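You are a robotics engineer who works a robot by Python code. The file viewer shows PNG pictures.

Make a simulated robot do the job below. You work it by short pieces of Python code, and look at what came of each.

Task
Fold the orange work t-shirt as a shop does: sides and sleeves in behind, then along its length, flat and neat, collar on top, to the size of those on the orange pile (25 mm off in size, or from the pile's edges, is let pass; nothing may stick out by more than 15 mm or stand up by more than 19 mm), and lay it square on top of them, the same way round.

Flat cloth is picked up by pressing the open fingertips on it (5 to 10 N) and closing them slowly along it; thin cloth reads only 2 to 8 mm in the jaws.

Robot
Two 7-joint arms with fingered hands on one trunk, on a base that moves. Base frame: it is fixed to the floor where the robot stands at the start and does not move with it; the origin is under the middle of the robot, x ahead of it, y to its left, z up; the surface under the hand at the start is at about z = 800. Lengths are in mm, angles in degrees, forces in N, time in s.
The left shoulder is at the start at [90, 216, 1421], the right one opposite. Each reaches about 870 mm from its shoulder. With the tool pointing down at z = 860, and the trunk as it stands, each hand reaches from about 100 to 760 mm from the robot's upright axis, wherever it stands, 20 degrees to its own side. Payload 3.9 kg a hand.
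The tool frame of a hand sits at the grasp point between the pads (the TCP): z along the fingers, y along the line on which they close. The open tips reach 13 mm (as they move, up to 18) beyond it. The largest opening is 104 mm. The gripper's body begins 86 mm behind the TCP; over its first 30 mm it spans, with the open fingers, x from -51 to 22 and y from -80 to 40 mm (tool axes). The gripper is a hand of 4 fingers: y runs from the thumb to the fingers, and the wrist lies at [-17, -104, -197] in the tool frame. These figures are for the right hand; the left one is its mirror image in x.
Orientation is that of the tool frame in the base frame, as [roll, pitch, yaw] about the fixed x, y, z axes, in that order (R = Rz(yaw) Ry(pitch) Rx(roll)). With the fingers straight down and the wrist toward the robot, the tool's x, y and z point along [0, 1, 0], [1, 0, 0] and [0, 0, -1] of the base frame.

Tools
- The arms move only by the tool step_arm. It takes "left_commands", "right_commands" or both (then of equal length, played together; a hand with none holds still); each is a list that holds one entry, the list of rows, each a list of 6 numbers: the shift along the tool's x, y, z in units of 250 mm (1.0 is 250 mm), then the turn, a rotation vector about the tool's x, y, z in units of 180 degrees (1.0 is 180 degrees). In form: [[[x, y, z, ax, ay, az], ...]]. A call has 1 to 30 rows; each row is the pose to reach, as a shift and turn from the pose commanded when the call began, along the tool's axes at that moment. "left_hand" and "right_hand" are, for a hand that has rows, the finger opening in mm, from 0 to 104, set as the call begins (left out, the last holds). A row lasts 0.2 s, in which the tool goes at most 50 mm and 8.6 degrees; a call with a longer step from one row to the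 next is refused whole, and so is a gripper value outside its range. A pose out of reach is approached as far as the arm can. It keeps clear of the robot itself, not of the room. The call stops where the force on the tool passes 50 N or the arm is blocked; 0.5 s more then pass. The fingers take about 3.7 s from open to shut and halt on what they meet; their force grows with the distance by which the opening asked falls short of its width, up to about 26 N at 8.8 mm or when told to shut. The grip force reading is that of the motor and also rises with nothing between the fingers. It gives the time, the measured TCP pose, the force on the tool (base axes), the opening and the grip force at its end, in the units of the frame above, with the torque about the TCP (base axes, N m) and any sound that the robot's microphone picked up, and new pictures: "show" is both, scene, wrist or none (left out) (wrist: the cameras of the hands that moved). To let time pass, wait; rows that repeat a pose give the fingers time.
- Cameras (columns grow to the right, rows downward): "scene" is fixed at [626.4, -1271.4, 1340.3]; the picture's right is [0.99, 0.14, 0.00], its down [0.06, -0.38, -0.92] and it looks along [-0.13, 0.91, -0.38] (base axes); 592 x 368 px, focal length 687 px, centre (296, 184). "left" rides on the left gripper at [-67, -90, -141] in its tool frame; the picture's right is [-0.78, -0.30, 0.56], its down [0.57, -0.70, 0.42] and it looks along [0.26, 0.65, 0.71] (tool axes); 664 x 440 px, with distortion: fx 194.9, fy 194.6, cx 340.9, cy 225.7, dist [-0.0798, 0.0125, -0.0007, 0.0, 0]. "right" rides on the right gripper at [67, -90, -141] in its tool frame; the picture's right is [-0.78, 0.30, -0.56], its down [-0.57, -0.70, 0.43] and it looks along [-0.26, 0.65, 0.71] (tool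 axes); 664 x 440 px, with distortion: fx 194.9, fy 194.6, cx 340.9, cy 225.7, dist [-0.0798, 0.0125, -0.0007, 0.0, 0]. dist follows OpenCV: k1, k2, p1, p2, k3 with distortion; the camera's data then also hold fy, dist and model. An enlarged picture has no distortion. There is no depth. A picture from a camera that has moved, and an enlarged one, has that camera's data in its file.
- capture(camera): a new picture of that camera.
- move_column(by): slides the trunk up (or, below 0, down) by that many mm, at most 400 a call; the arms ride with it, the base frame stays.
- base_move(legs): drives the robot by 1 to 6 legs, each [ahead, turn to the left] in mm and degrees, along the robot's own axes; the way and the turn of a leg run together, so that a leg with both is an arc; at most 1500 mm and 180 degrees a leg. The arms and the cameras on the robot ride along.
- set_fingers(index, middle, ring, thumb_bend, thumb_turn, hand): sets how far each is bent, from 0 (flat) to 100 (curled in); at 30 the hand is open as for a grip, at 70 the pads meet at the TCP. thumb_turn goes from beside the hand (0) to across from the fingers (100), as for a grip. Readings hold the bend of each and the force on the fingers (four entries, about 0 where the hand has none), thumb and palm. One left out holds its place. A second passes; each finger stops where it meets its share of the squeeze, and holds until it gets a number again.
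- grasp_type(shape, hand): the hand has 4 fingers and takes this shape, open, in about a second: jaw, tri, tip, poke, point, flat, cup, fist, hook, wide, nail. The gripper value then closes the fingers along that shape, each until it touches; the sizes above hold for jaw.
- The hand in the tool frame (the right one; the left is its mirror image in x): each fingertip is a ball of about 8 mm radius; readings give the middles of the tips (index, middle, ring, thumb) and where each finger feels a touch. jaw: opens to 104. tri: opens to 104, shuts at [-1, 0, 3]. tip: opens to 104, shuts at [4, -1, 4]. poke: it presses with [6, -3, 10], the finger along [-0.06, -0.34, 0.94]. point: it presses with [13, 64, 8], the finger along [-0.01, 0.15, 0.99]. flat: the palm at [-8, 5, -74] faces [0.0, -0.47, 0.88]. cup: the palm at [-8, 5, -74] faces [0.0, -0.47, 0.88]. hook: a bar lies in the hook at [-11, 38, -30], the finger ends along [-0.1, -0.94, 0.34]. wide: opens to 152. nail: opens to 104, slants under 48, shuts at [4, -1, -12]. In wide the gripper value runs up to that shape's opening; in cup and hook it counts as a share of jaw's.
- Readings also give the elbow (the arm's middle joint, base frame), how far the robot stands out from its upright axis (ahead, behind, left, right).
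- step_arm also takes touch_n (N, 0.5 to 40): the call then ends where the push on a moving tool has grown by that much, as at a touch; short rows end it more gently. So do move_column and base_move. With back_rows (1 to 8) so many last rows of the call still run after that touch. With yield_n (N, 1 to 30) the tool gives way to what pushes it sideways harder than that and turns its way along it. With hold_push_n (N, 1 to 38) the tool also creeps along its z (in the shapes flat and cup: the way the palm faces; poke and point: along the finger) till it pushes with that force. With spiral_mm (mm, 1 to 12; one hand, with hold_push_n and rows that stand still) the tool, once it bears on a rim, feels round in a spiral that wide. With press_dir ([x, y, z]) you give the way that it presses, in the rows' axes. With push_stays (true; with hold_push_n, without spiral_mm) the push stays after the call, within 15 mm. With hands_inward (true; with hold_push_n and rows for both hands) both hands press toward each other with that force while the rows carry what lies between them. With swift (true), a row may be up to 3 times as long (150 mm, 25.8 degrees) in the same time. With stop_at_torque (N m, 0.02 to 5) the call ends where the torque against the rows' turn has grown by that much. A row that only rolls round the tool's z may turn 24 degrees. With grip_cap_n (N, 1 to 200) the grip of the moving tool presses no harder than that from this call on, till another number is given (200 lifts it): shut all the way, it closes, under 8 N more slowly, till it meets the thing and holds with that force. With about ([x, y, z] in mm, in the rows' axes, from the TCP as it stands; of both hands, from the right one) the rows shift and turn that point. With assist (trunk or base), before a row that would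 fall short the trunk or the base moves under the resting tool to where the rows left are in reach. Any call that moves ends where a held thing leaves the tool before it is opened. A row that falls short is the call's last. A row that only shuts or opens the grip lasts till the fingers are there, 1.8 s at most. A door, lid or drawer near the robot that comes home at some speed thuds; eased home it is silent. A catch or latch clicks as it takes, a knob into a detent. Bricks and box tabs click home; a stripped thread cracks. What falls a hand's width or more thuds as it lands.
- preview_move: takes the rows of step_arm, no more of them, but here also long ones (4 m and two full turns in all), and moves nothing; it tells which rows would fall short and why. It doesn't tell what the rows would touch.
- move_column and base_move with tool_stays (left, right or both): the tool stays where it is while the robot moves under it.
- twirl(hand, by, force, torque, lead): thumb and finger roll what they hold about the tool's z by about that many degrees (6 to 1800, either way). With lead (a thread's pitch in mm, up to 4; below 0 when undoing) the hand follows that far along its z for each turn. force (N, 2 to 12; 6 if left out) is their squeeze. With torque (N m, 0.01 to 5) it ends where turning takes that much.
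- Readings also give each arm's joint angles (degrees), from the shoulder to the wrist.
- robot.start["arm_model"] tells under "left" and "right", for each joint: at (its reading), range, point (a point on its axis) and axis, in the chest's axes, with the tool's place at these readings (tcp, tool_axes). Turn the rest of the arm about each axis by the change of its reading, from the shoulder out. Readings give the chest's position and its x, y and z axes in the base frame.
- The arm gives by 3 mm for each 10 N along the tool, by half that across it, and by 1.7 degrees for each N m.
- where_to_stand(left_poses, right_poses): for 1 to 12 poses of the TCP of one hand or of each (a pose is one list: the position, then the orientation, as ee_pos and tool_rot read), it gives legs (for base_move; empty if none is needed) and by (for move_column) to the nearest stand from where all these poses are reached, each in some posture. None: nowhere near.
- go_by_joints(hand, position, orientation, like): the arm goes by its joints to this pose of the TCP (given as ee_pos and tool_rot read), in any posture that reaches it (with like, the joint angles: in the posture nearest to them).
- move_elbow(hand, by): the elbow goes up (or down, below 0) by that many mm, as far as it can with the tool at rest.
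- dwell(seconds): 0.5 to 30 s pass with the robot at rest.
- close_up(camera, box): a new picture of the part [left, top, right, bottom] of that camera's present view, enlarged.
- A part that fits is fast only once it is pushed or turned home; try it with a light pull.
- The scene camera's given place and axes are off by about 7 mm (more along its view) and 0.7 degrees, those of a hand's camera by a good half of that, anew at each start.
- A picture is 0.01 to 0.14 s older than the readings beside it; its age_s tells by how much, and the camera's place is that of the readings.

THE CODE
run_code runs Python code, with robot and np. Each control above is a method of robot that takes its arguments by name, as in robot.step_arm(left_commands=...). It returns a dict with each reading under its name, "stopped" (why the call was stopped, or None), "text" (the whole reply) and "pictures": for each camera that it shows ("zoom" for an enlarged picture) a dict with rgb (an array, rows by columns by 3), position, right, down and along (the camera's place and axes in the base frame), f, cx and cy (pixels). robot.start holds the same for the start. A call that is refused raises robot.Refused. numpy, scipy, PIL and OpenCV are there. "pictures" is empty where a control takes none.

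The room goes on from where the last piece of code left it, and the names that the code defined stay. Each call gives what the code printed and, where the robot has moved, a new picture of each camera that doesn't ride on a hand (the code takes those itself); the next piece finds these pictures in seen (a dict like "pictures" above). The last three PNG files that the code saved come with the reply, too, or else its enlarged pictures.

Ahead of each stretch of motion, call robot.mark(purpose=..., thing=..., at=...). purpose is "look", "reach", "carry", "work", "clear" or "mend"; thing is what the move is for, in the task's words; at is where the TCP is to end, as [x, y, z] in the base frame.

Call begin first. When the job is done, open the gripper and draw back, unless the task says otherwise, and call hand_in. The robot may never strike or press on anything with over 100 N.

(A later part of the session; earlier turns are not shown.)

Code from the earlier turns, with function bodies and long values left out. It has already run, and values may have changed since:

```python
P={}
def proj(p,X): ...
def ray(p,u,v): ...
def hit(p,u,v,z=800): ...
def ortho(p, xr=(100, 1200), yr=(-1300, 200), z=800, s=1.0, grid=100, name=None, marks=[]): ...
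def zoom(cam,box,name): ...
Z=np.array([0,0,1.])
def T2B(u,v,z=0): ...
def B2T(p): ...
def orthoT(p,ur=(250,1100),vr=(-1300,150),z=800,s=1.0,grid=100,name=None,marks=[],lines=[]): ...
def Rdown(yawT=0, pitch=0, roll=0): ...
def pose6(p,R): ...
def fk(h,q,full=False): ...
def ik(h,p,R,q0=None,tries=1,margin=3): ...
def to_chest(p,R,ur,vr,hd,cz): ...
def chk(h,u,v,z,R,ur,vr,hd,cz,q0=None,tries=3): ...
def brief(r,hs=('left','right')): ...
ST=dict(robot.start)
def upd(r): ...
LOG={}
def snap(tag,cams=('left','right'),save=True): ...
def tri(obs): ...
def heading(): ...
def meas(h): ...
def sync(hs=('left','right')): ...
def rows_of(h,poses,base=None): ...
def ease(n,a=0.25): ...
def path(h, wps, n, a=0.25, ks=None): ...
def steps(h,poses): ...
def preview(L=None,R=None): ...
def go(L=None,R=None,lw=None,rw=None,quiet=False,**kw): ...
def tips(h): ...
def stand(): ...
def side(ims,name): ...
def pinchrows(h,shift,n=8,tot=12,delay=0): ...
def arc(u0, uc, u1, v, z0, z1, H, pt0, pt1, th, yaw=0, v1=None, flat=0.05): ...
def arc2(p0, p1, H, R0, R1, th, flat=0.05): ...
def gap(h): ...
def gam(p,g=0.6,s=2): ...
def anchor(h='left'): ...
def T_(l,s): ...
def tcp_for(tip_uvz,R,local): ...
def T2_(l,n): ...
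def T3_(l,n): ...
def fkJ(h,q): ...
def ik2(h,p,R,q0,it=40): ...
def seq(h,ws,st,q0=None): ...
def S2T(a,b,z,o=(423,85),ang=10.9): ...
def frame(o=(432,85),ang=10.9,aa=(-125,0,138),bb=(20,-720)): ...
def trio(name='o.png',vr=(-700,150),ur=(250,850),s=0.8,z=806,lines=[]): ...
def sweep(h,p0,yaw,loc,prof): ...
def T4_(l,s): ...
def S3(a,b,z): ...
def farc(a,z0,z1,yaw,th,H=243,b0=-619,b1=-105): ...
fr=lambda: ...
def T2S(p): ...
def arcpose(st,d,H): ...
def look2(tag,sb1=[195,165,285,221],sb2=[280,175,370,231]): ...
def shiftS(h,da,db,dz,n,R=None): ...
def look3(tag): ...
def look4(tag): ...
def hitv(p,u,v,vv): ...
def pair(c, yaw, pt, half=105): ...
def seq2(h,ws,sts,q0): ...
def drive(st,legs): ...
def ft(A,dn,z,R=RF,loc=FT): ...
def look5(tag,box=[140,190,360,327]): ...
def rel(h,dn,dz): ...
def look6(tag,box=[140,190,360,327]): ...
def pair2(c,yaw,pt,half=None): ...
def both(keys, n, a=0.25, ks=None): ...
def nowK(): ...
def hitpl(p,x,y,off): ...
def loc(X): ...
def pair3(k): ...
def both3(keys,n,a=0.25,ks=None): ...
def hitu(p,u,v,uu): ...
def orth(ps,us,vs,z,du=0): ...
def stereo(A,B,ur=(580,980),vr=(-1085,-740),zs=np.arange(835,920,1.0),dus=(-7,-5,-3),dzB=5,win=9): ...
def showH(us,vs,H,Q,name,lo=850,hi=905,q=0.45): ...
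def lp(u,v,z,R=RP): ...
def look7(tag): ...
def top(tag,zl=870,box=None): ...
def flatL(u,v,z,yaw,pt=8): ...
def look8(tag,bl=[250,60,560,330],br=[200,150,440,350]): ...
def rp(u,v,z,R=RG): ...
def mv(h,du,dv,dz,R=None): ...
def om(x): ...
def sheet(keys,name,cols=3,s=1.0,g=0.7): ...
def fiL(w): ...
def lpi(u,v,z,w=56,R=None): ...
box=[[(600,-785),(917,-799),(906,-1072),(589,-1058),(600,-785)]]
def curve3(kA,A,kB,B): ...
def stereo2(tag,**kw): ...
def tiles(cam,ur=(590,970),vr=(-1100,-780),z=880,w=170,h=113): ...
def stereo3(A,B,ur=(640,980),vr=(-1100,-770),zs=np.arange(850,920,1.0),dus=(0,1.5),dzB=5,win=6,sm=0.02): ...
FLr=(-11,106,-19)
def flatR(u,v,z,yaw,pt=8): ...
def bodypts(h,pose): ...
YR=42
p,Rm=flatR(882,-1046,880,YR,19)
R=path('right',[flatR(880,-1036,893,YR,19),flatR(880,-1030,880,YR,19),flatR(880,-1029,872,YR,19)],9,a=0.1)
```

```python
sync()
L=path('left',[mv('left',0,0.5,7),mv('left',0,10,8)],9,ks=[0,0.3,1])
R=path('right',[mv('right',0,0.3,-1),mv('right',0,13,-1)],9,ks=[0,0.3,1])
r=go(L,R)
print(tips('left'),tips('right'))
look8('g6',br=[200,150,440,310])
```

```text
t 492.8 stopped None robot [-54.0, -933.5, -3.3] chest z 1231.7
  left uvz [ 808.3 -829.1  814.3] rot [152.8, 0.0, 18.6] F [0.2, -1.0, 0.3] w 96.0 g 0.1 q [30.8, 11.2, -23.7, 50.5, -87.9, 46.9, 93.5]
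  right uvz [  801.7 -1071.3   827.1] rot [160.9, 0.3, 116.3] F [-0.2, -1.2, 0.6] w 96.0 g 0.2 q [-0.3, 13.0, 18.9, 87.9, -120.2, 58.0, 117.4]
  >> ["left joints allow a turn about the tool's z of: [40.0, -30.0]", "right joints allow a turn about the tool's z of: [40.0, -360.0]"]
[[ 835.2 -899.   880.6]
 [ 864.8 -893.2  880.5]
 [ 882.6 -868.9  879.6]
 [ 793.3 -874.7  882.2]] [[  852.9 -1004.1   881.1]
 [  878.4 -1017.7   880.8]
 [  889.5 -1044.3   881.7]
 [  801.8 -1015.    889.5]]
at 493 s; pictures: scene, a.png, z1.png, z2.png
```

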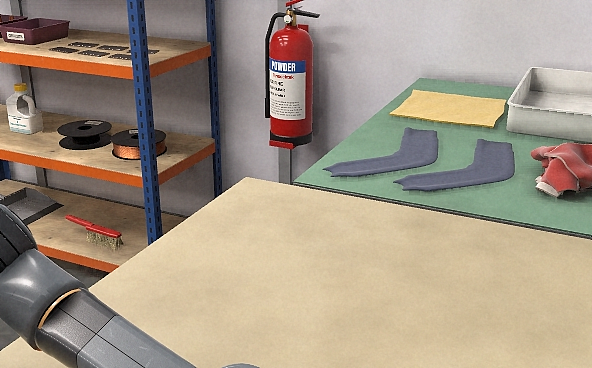

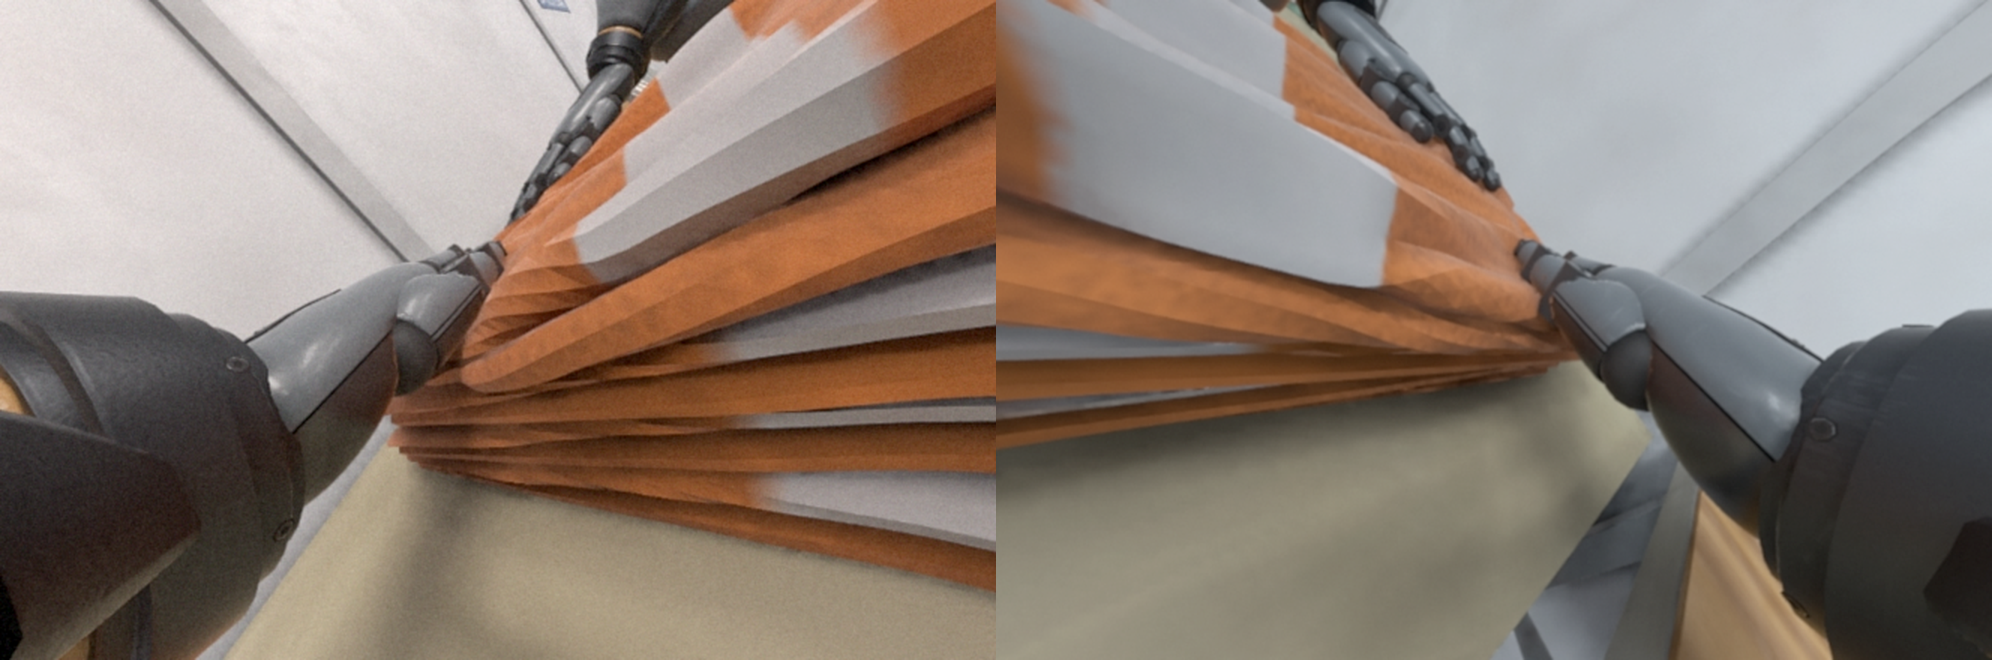

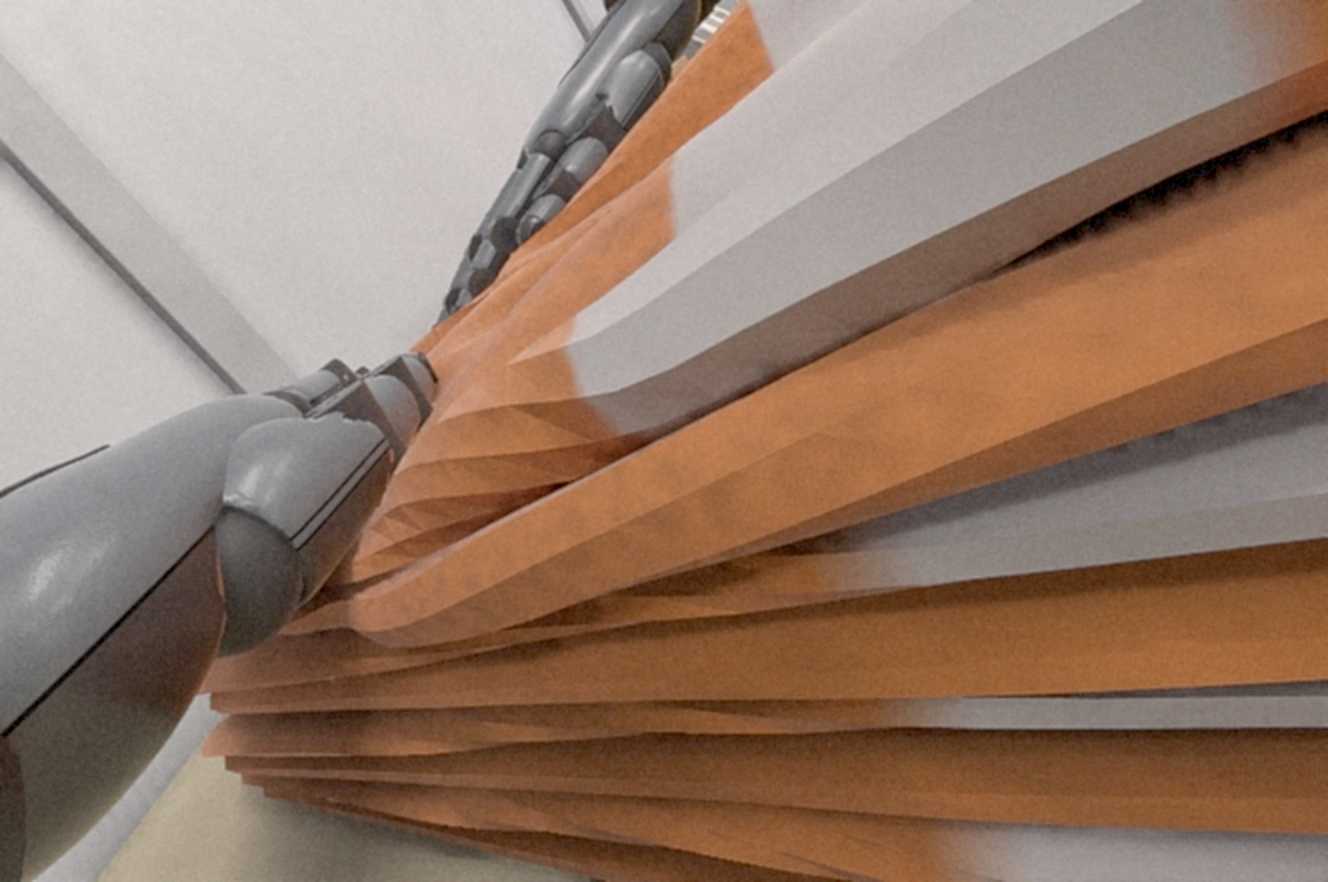

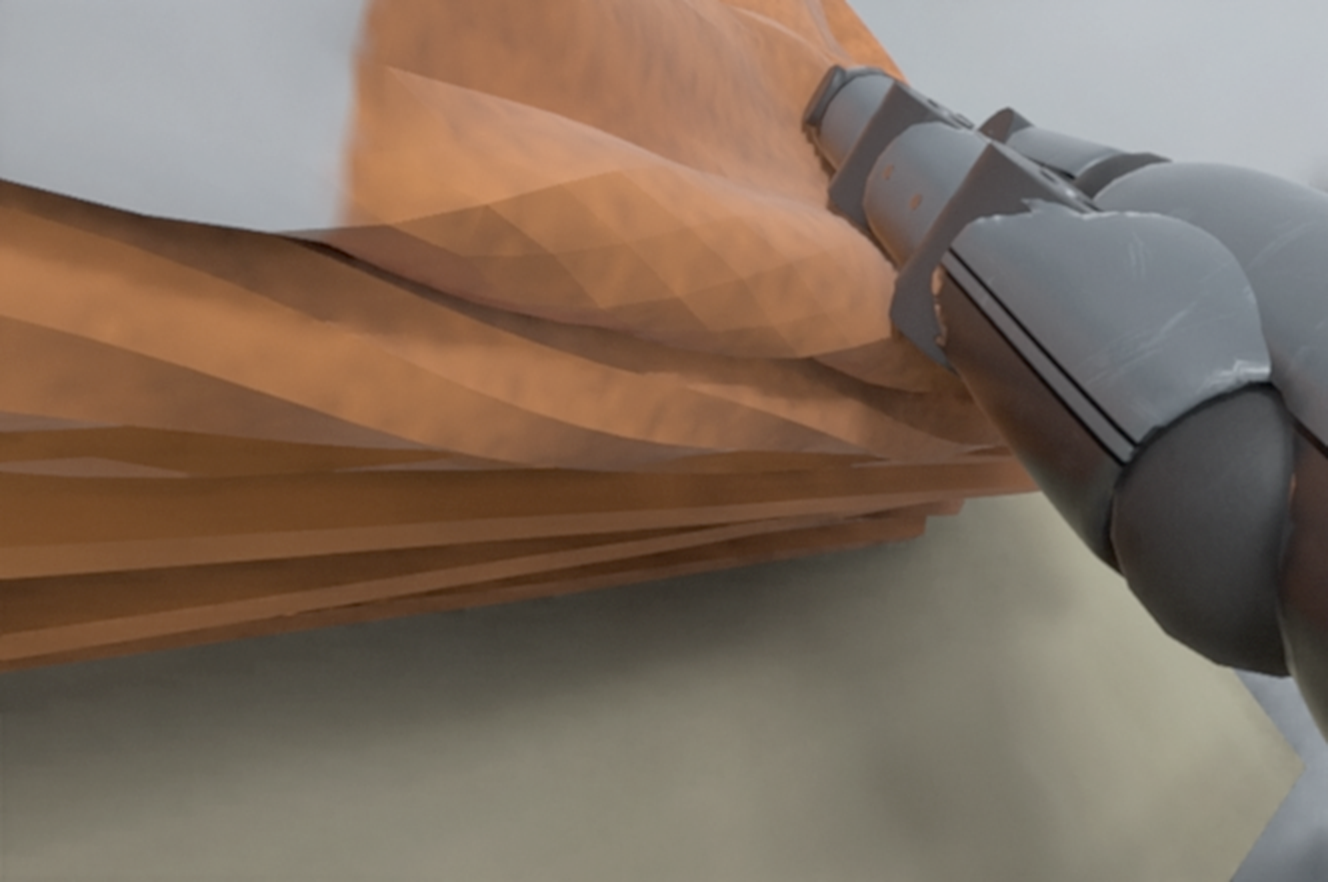

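```python
sync()
L=path('left',[mv('left',0,0,-6)],3)+[None]*4; L=L[:3]+[L[2]]*5
R=path('right',[mv('right',0,0,-3)],3); R=R[:3]+[R[2]]*5
r=go(L,R,hold_push_n=9)
print(tips('left'),tips('right'))
robot.mark(purpose='work',thing='orange work t-shirt: pat the near half flat',at=list(map(float,T2B(*flatL(760,-905,876,-66,26)[0]))))
L=path('left',[mv('left',0,0,35),flatL(800,-860,1000,-45,8)],13)
R=path('right',[mv('right',0,0,35),flatR(800,-1010,1005,45,8)],13)
preview(L,R); print(bodypts('left',L[-1]),bodypts('right',R[-1]))
```

```text
t 495.0 stopped None robot [-54.0, -933.5, -3.3] chest z 1231.7
  left uvz [ 808.3 -828.8  805. ] rot [152.5, 0.2, 18.5] F [0.1, 0.1, 8.5] w 0.0 g 0.1 q [31.3, 10.0, -23.2, 47.4, -86.5, 47.0, 90.4]
  right uvz [  800.4 -1072.3   819.2] rot [159.7, 0.6, 116.2] F [2.3, -1.0, 7.0] w 96.0 g 0.2 q [-0.8, 12.3, 19.1, 86.3, -118.4, 56.4, 114.2]
  >> ["left joints allow a turn about the tool's z of: [40.0, -30.0]", "right joints allow a turn about the tool's z of: [40.0, -300.0]"]
[[ 835.1 -898.9  869.8]
 [ 864.7 -892.5  871.6]
 [ 882.6 -868.3  870.5]
 [ 796.5 -872.1  872.9]] [[  850.  -1005.    875.5]
 [  876.9 -1018.2   876.2]
 [  886.7 -1046.    877.9]
 [  799.5 -1016.7   882.2]]
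L steps [22.6  2.8]
R steps [20.4  1.6]
every row is in reach
left fingertips at the last pose, as now bent (base frame): [[513.0, -1046.0, 998.0], [543.0, -1041.0, 995.0], [563.0, -1020.0, 998.0], [479.0, -1020.0, 1016.0]]
right fingertips at the last pose, as now bent (base frame): [[484.0, -1166.0, 1003.0], [508.0, -1185.0, 1000.0], [513.0, -1214.0, 1004.0], [436.0, -1166.0, 1021.0]]
{'cam': array([ 596., -766., 1094.]), 'wrist': array([ 640., -691., 1147.]), 'idx': array([ 772., -875.,  999.]), 'mid': array([ 800., -860., 1000.]), 'ring': array([ 814., -832.,  999.]), 'thumb': array([ 724., -860., 1014.])} {'cam': array([  596., -1104.,  1099.]), 'wrist': array([  640., -1179.,  1152.]), 'idx': array([ 772., -995., 1004.]), 'mid': array([  800., -1010.,  1005.]), 'ring': array([  814., -1038.,  1004.]), 'thumb': array([  724., -1010.,  1019.])}
at 495 s; pictures: scene
```

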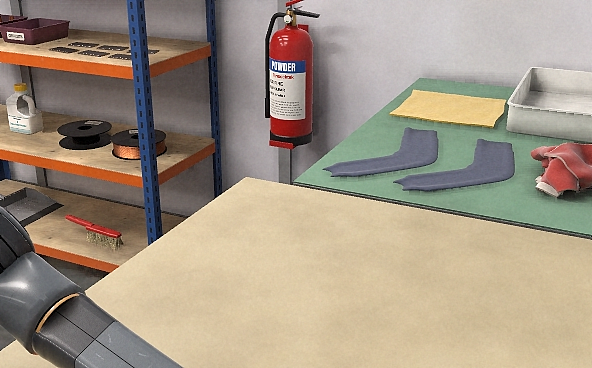

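```python
L=path('left',[mv('left',0,0,35),((690,-735,985),Rdown(-28,4))],14)
R=path('right',[mv('right',0,0,35),((690,-1125,990),Rdown(28,4))],14)
preview(L,R); print(bodypts('left',L[-1]),bodypts('right',R[-1]))
```

```text
L steps [28.1  4. ]
R steps [24.3  2.4]
every row is in reach
left fingertips at the last pose, as now bent (base frame): [[526.0, -969.0, 1010.0], [553.0, -956.0, 1007.0], [566.0, -930.0, 1011.0], [487.0, -955.0, 1031.0]]
right fingertips at the last pose, as now bent (base frame): [[459.0, -1229.0, 1015.0], [475.0, -1255.0, 1012.0], [473.0, -1284.0, 1016.0], [414.0, -1215.0, 1037.0]]
{'cam': array([ 571., -747., 1119.]), 'wrist': array([ 594., -665., 1174.]), 'idx': array([ 765., -797., 1011.]), 'mid': array([ 787., -774., 1011.]), 'ring': array([ 792., -744., 1011.]), 'thumb': array([ 716., -797., 1029.])} {'cam': array([  571., -1113.,  1124.]), 'wrist': array([  594., -1195.,  1179.]), 'idx': array([  765., -1063.,  1016.]), 'mid': array([  787., -1086.,  1016.]), 'ring': array([  792., -1116.,  1016.]), 'thumb': array([  716., -1063.,  1034.])}
at 496 s; pictures: scene
```

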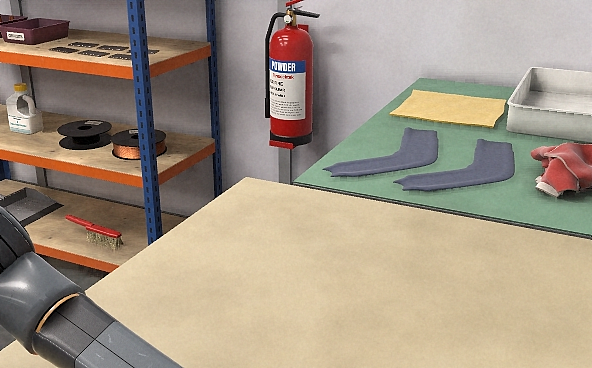

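```python
r=go(L,R)
def top2(tag,zl=878):
    snap(tag,save=False)
    side([gam(P['left'],0.8,1.5),gam(P['right'],0.8,1.5)],'a.png')
    side([orthoT(P['left'],ur=(540,1020),vr=(-1130,-730),z=zl,s=2.2,grid=25,lines=box),orthoT(P['right'],ur=(540,1020),vr=(-1130,-730),z=zl+5,s=2.2,grid=25,lines=box)],'o.png')
    LOG[tag+'_TA']=tiles('left'); LOG[tag+'_TB']=tiles('right')
    print(B2T(P['left']['position']).round(),B2T(P['right']['position']).round())
top2('g7')
us,vs,H,Q=stereo3(LOG['g7_TA'],LOG['g7_TB'],ur=(580,980),dus=(-2,-0.5,1,2.5))
showH(us,vs,H,Q,'z1.png',lo=860,hi=910,q=0.2)
```

```text
t 499.2 stopped None robot [-54.0, -933.5, -3.3] chest z 1232.0
  left uvz [ 690.7 -735.2  980.2] rot [176.3, -0.2, 46.5] F [0.5, -0.5, 0.1] w 96.0 g 0.1 q [21.5, 29.6, -12.1, 111.4, -135.0, 80.9, 172.3]
  right uvz [  694.5 -1123.4   987.7] rot [177.4, 0.1, 102.9] F [0.1, 1.0, 0.2] w 0.0 g 0.0 q [-5.3, 24.3, 28.2, 125.8, -132.7, 91.9, 159.9]
  >> ["left joints allow a turn about the tool's z of: [360.0, -10.0]", "right joints allow a turn about the tool's z of: [20.0, -350.0]"]
[ 570. -747. 1114.] [  578. -1111.  1124.]
[0.304, 0.315, 0.331, 0.363]
at 499 s; pictures: scene, a.png, o.png, z1.png
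```

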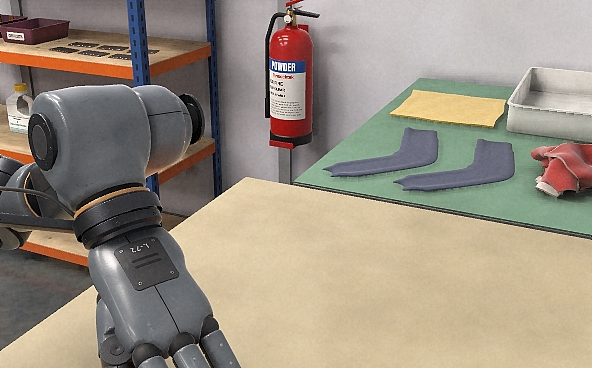

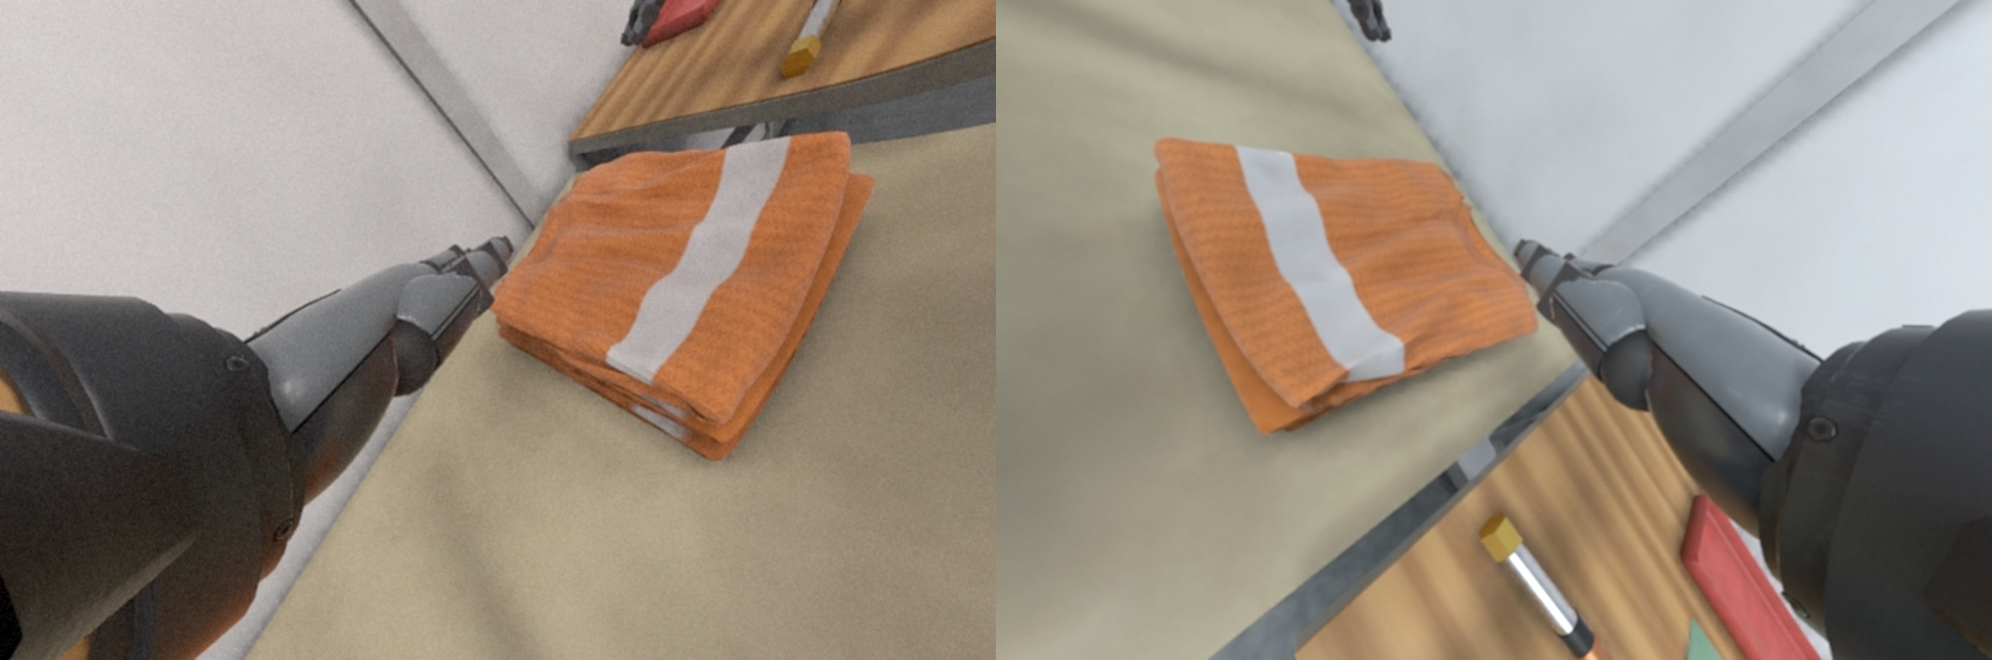

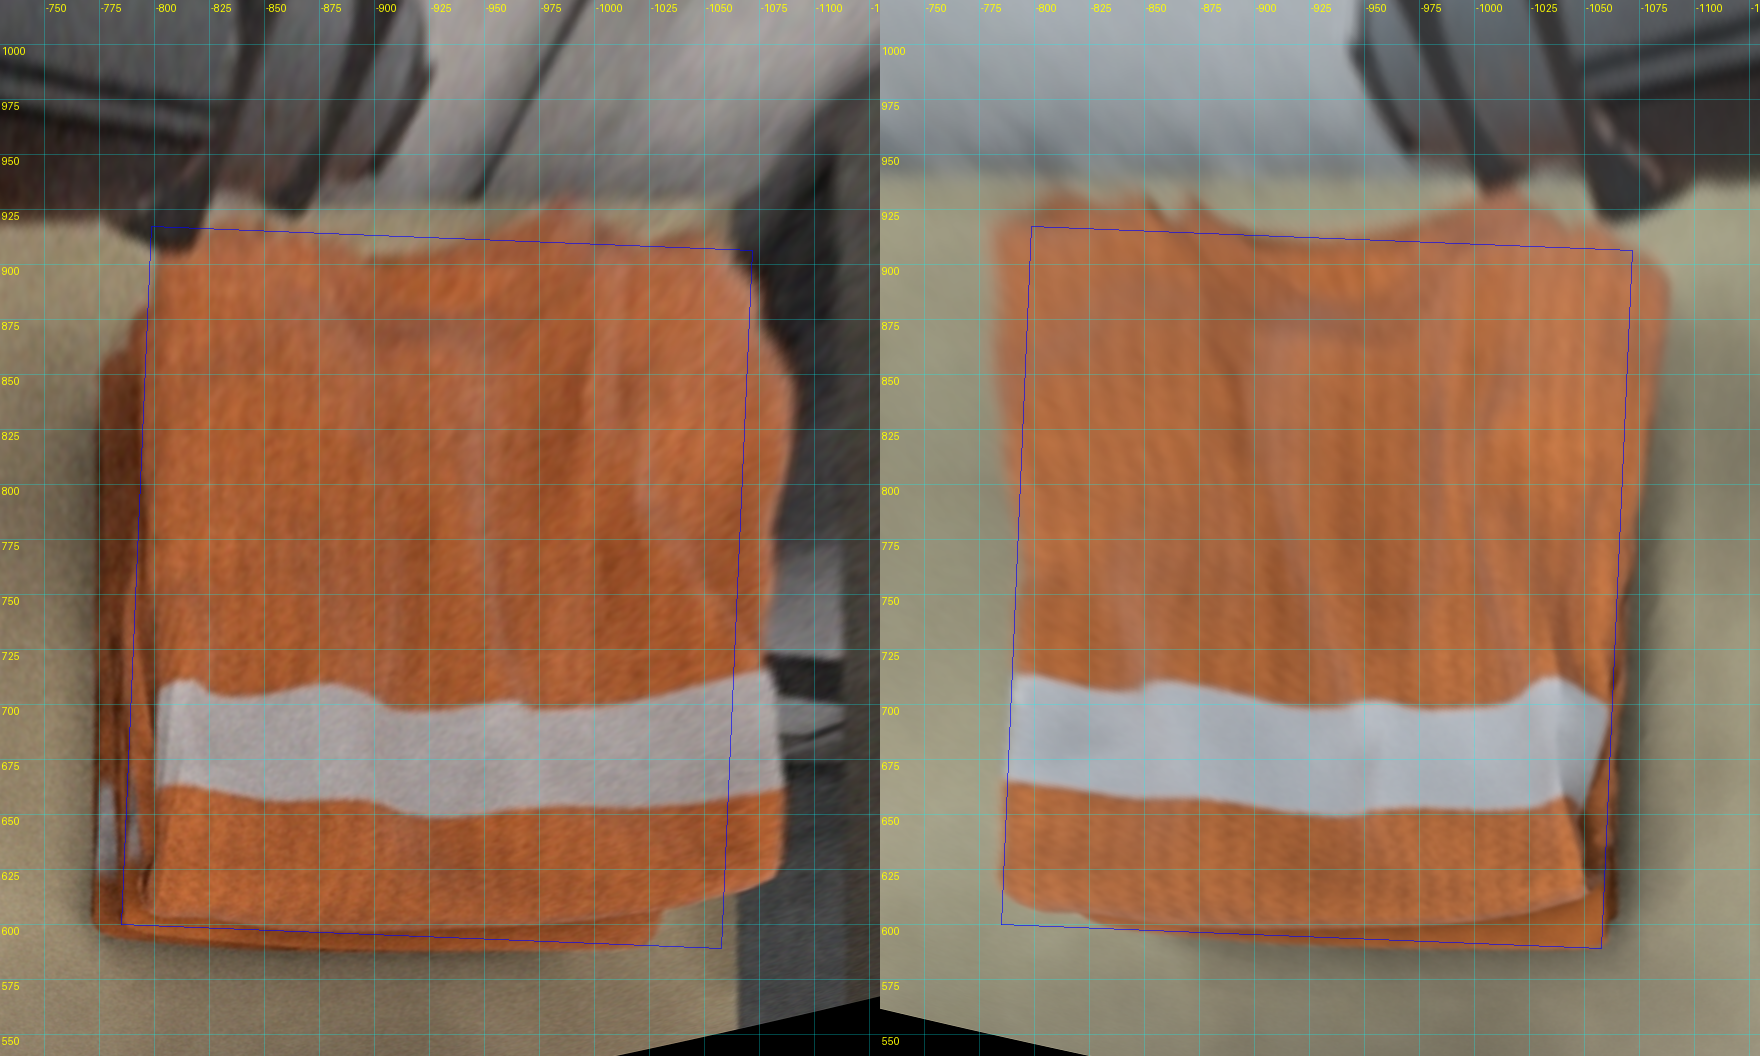

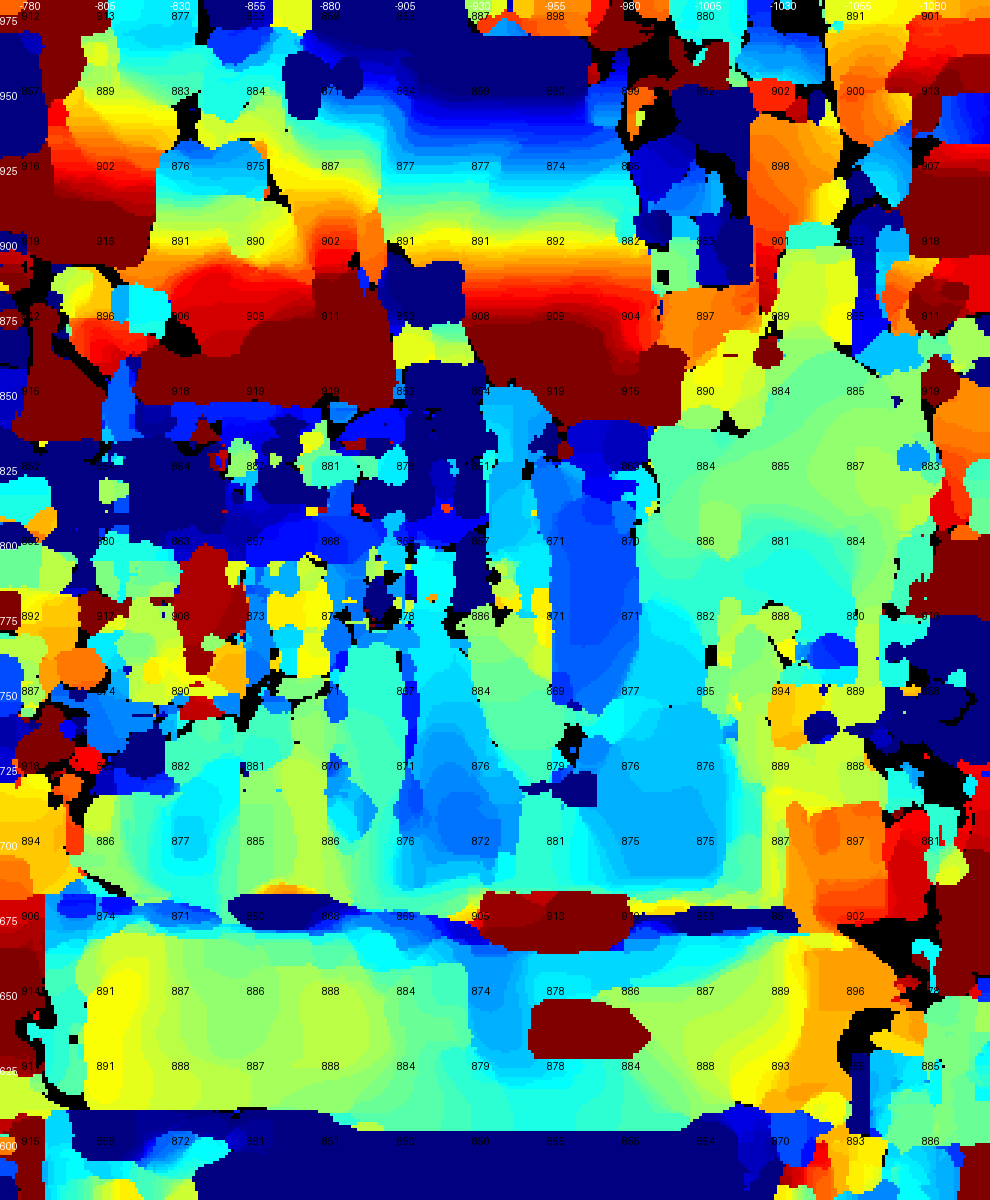

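```python
YL2,YR2=-62,62
robot.mark(purpose='work',thing='orange work t-shirt: pat the near fold flat',at=list(map(float,T2B(*flatL(700,-893,876,YL2,26)[0]))))
L=path('left',[flatL(730,-840,965,-48,17),flatL(700,-893,918,YL2,26)],11)
R=path('right',[flatR(730,-1020,970,48,17),flatR(708,-968,925,YR2,25)],11)
preview(L,R); print(bodypts('left',L[-1]),bodypts('right',R[-1]))
L2=[(L[-1][0]-Z*48,L[-1][1])]; R2=[(R[-1][0]-Z*48,R[-1][1])]
preview(L+L2,R+R2)
```

```text
L steps [22.1  4.9]
R steps [21.1  4.8]
every row is in reach
left fingertips at the last pose, as now bent (base frame): [[408.0, -1041.0, 913.0], [438.0, -1046.0, 913.0], [462.0, -1030.0, 907.0], [374.0, -1003.0, 916.0]]
right fingertips at the last pose, as now bent (base frame): [[400.0, -1110.0, 921.0], [428.0, -1121.0, 920.0], [441.0, -1147.0, 919.0], [351.0, -1127.0, 926.0]]
{'cam': array([ 523., -727.,  942.]), 'wrist': array([ 580., -655.,  986.]), 'idx': array([ 670., -900.,  914.]), 'mid': array([ 700., -893.,  918.]), 'ring': array([ 721., -871.,  914.]), 'thumb': array([ 626., -870.,  915.])} {'cam': array([  532., -1134.,   953.]), 'wrist': array([  589., -1205.,   998.]), 'idx': array([ 678., -961.,  921.]), 'mid': array([ 708., -968.,  925.]), 'ring': array([ 729., -990.,  921.]), 'thumb': array([ 634., -991.,  922.])}
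L steps [48.   4.9]
R steps [48.   4.8]
every row is in reach
left fingertips at the last pose, as now bent (base frame): [[408.0, -1041.0, 865.0], [438.0, -1046.0, 865.0], [462.0, -1030.0, 859.0], [374.0, -1003.0, 868.0]]
right fingertips at the last pose, as now bent (base frame): [[398.0, -1110.0, 873.0], [426.0, -1121.0, 872.0], [440.0, -1147.0, 871.0], [350.0, -1127.0, 878.0]]
at 499 s; pictures: scene
```

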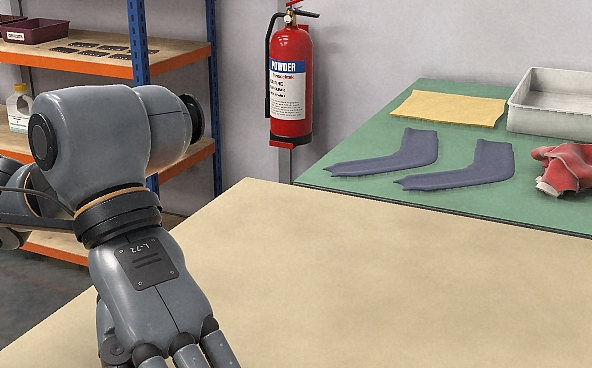

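```python
L=path('left',[flatL(738,-840,965,-48,17),flatL(712,-893,916,YL2,27)],11)
R=path('right',[flatR(742,-1020,970,48,17),flatR(722,-966,924,YR2,27)],11)
r=go(L,R)
L=path('left',[flatL(712,-893,876,YL2,27)],8,a=0.15)
R=path('right',[flatR(722,-966,883,YR2,27)],8,a=0.15)
r=go(L,R,touch_n=8)
print(tips('left'),tips('right'))
look8('g8',bl=[250,60,560,330],br=[104,60,414,330])
```

```text
t 501.8 stopped None robot [-54.0, -933.5, -3.3] chest z 1231.9
  left uvz [ 661.9 -822.9  845.4] rot [153.1, 0.1, 12.8] F [0.3, -0.2, 0.0] w 96.0 g 0.1 q [6.0, 20.3, -20.7, 89.4, -99.3, 56.0, 106.3]
  right uvz [  673.1 -1036.3   855.8] rot [154.2, -0.7, 136.6] F [0.5, -0.9, -0.4] w 0.0 g 0.0 q [-16.6, 13.5, 15.0, 103.1, -102.2, 69.4, 102.8]
  >> ["left joints allow a turn about the tool's z of: [270.0, -60.0]", "right joints allow a turn about the tool's z of: [60.0, -270.0]"]
t 504.1 stopped None robot [-54.0, -933.5, -3.3] chest z 1232.2
  left uvz [ 662.  -821.6  807.1] rot [152.9, 0.0, 13.0] F [0.0, -0.7, 4.5] w 96.0 g 0.0 q [5.4, 18.2, -21.3, 82.8, -96.9, 54.1, 98.7]
  right uvz [  672.9 -1038.    818.6] rot [154.1, -0.1, 136.5] F [0.3, -0.9, 0.1] w 0.0 g 0.0 q [-16.6, 12.1, 14.0, 97.2, -101.3, 67.2, 95.9]
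  >> ["left joints allow a turn about the tool's z of: [270.0, -60.0]", "right joints allow a turn about the tool's z of: [50.0, -260.0]", 'the right forearm leant on something, up to 22 N']
[[ 682.1 -894.1  872.1]
 [ 712.1 -891.   873.2]
 [ 731.6 -868.4  872.1]
 [ 639.8 -865.7  874.2]] [[ 694.1 -962.4  882.4]
 [ 723.4 -966.4  881.7]
 [ 743.7 -988.   881.7]
 [ 650.4 -992.1  885.3]]
at 505 s; pictures: scene, a.png, z1.png, z2.png
```

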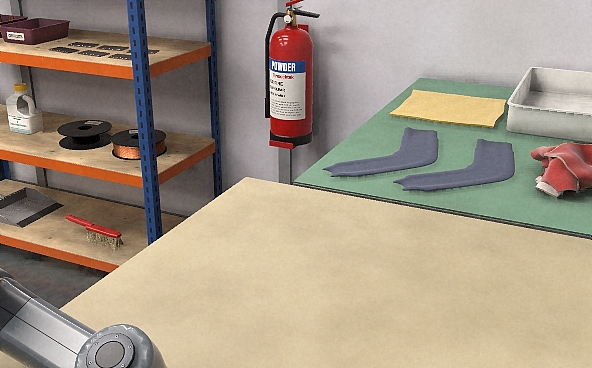

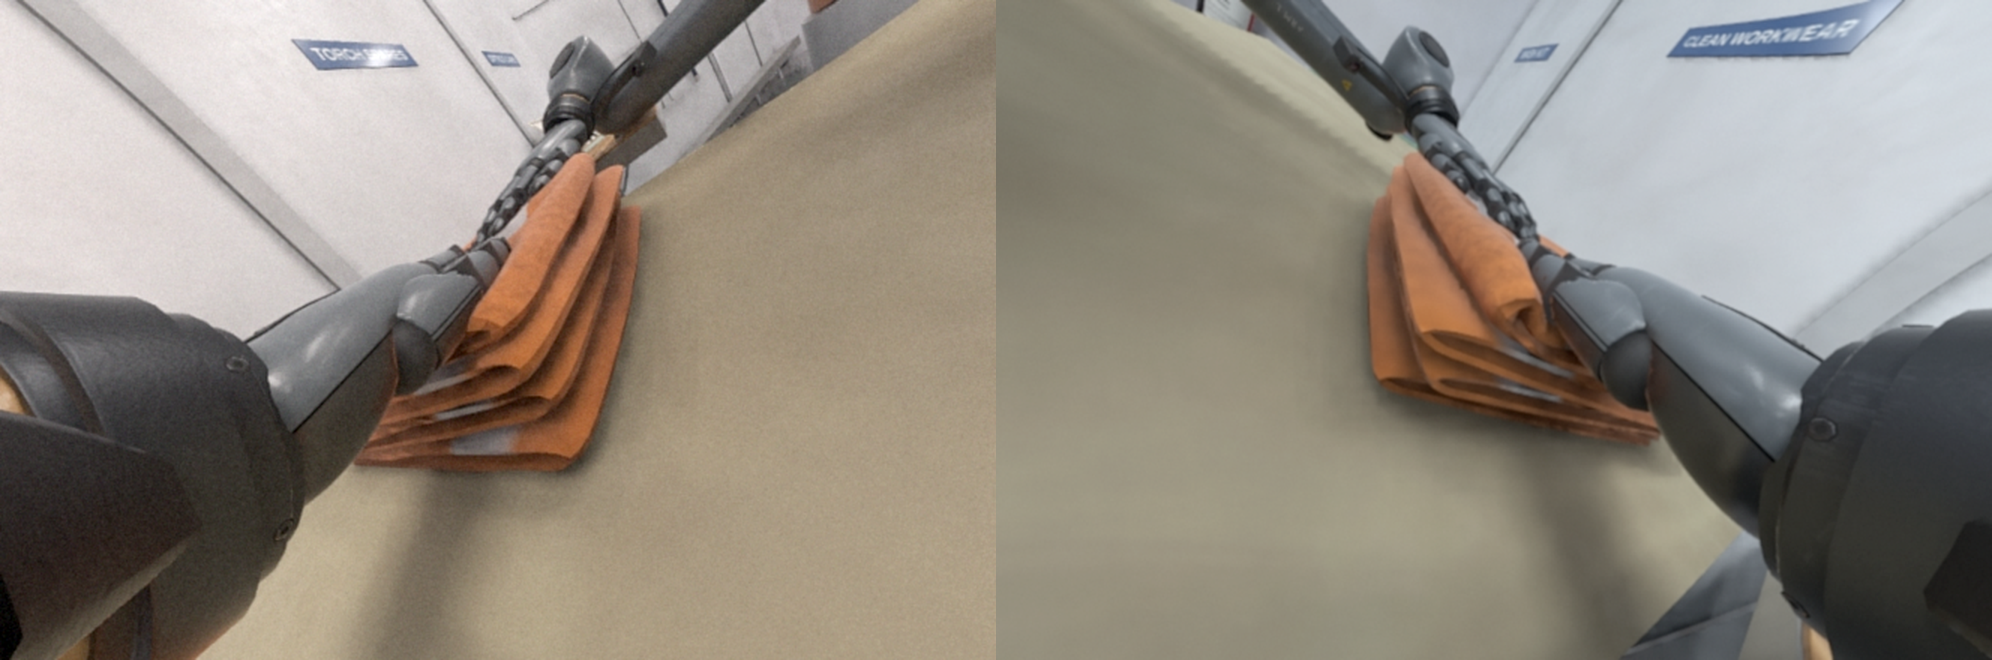

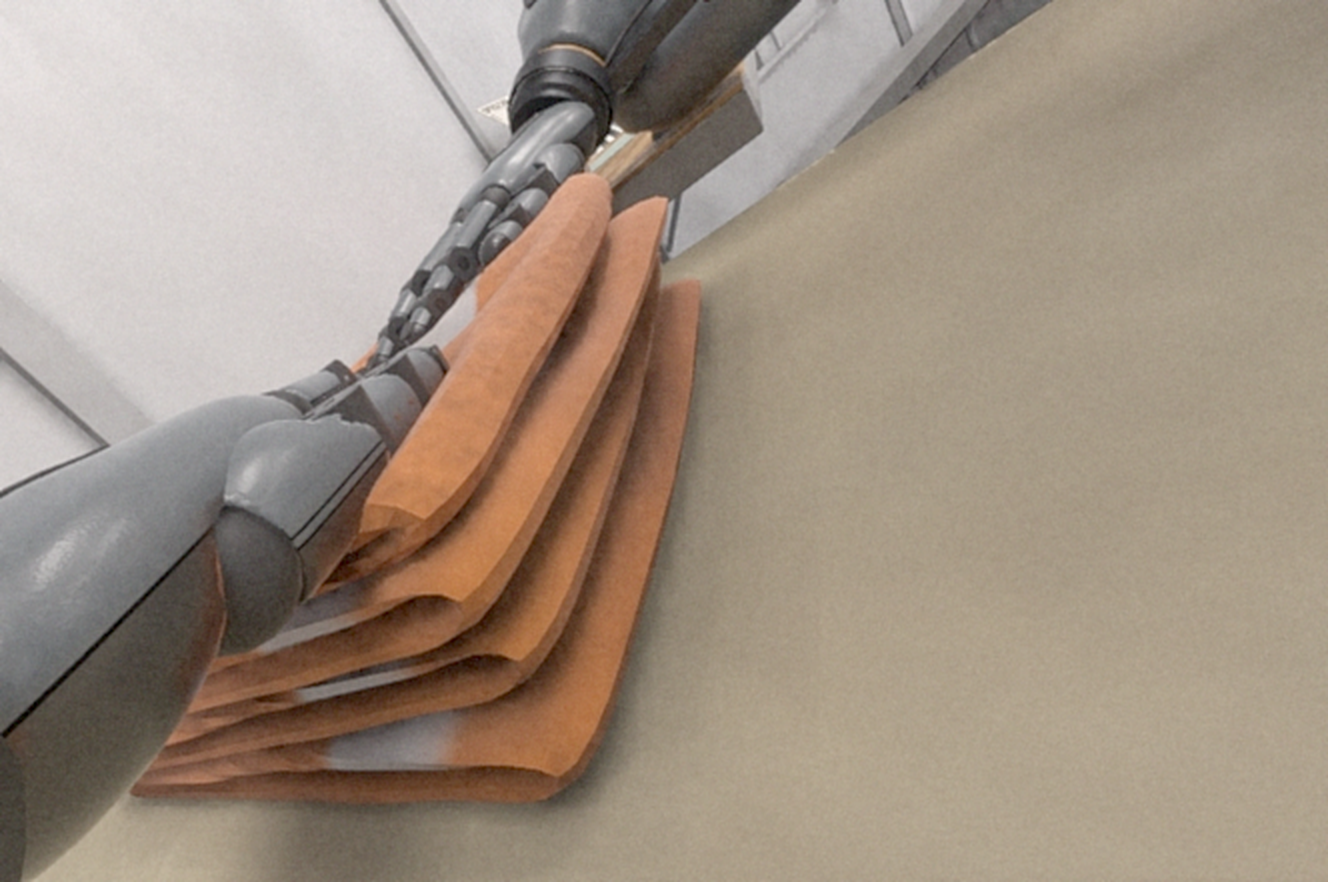

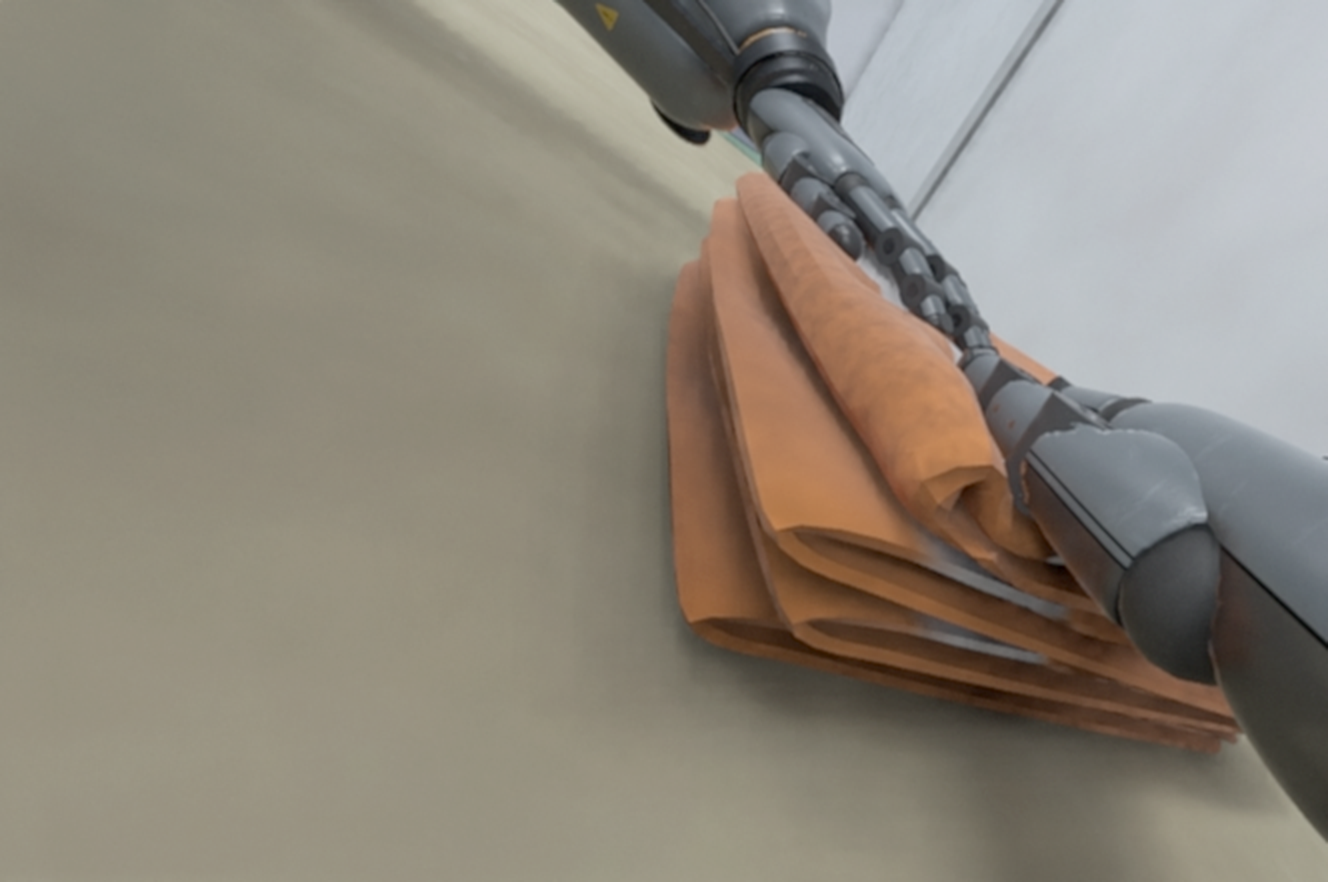

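```python
robot.mark(purpose='mend',thing='right forearm off the neighbouring table',at=list(map(float,T2B(*flatR(700,-975,935,YR2,14)[0]))))
L=path('left',[flatL(712,-891,900,YL2,26),flatL(700,-880,935,YL2,16)],8)
R=path('right',[flatR(723,-966,908,YR2,24),flatR(705,-975,940,YR2,14)],8)
r=go(L,R)
look8('g9',bl=[280,60,620,330],br=[44,60,384,330])
```

```text
t 507.2 stopped None robot [-54.0, -933.5, -3.3] chest z 1231.6
  left uvz [ 645.1 -800.3  883. ] rot [164.3, -0.2, 12.8] F [0.3, -0.7, 0.2] w 96.0 g 0.1 q [10.1, 28.1, -20.9, 100.2, -109.1, 63.2, 125.6]
  right uvz [  651.1 -1056.8   893.4] rot [167.5, -0.7, 136.4] F [0.3, 0.1, 0.1] w 0.0 g 0.0 q [-16.6, 22.2, 15.8, 114.6, -111.1, 76.6, 121.2]
  >> ["left joints allow a turn about the tool's z of: [360.0, -50.0]", "right joints allow a turn about the tool's z of: [60.0, -330.0]", 'the right forearm leant on something, up to 23 N']
at 507 s; pictures: scene, a.png, z1.png, z2.png
```

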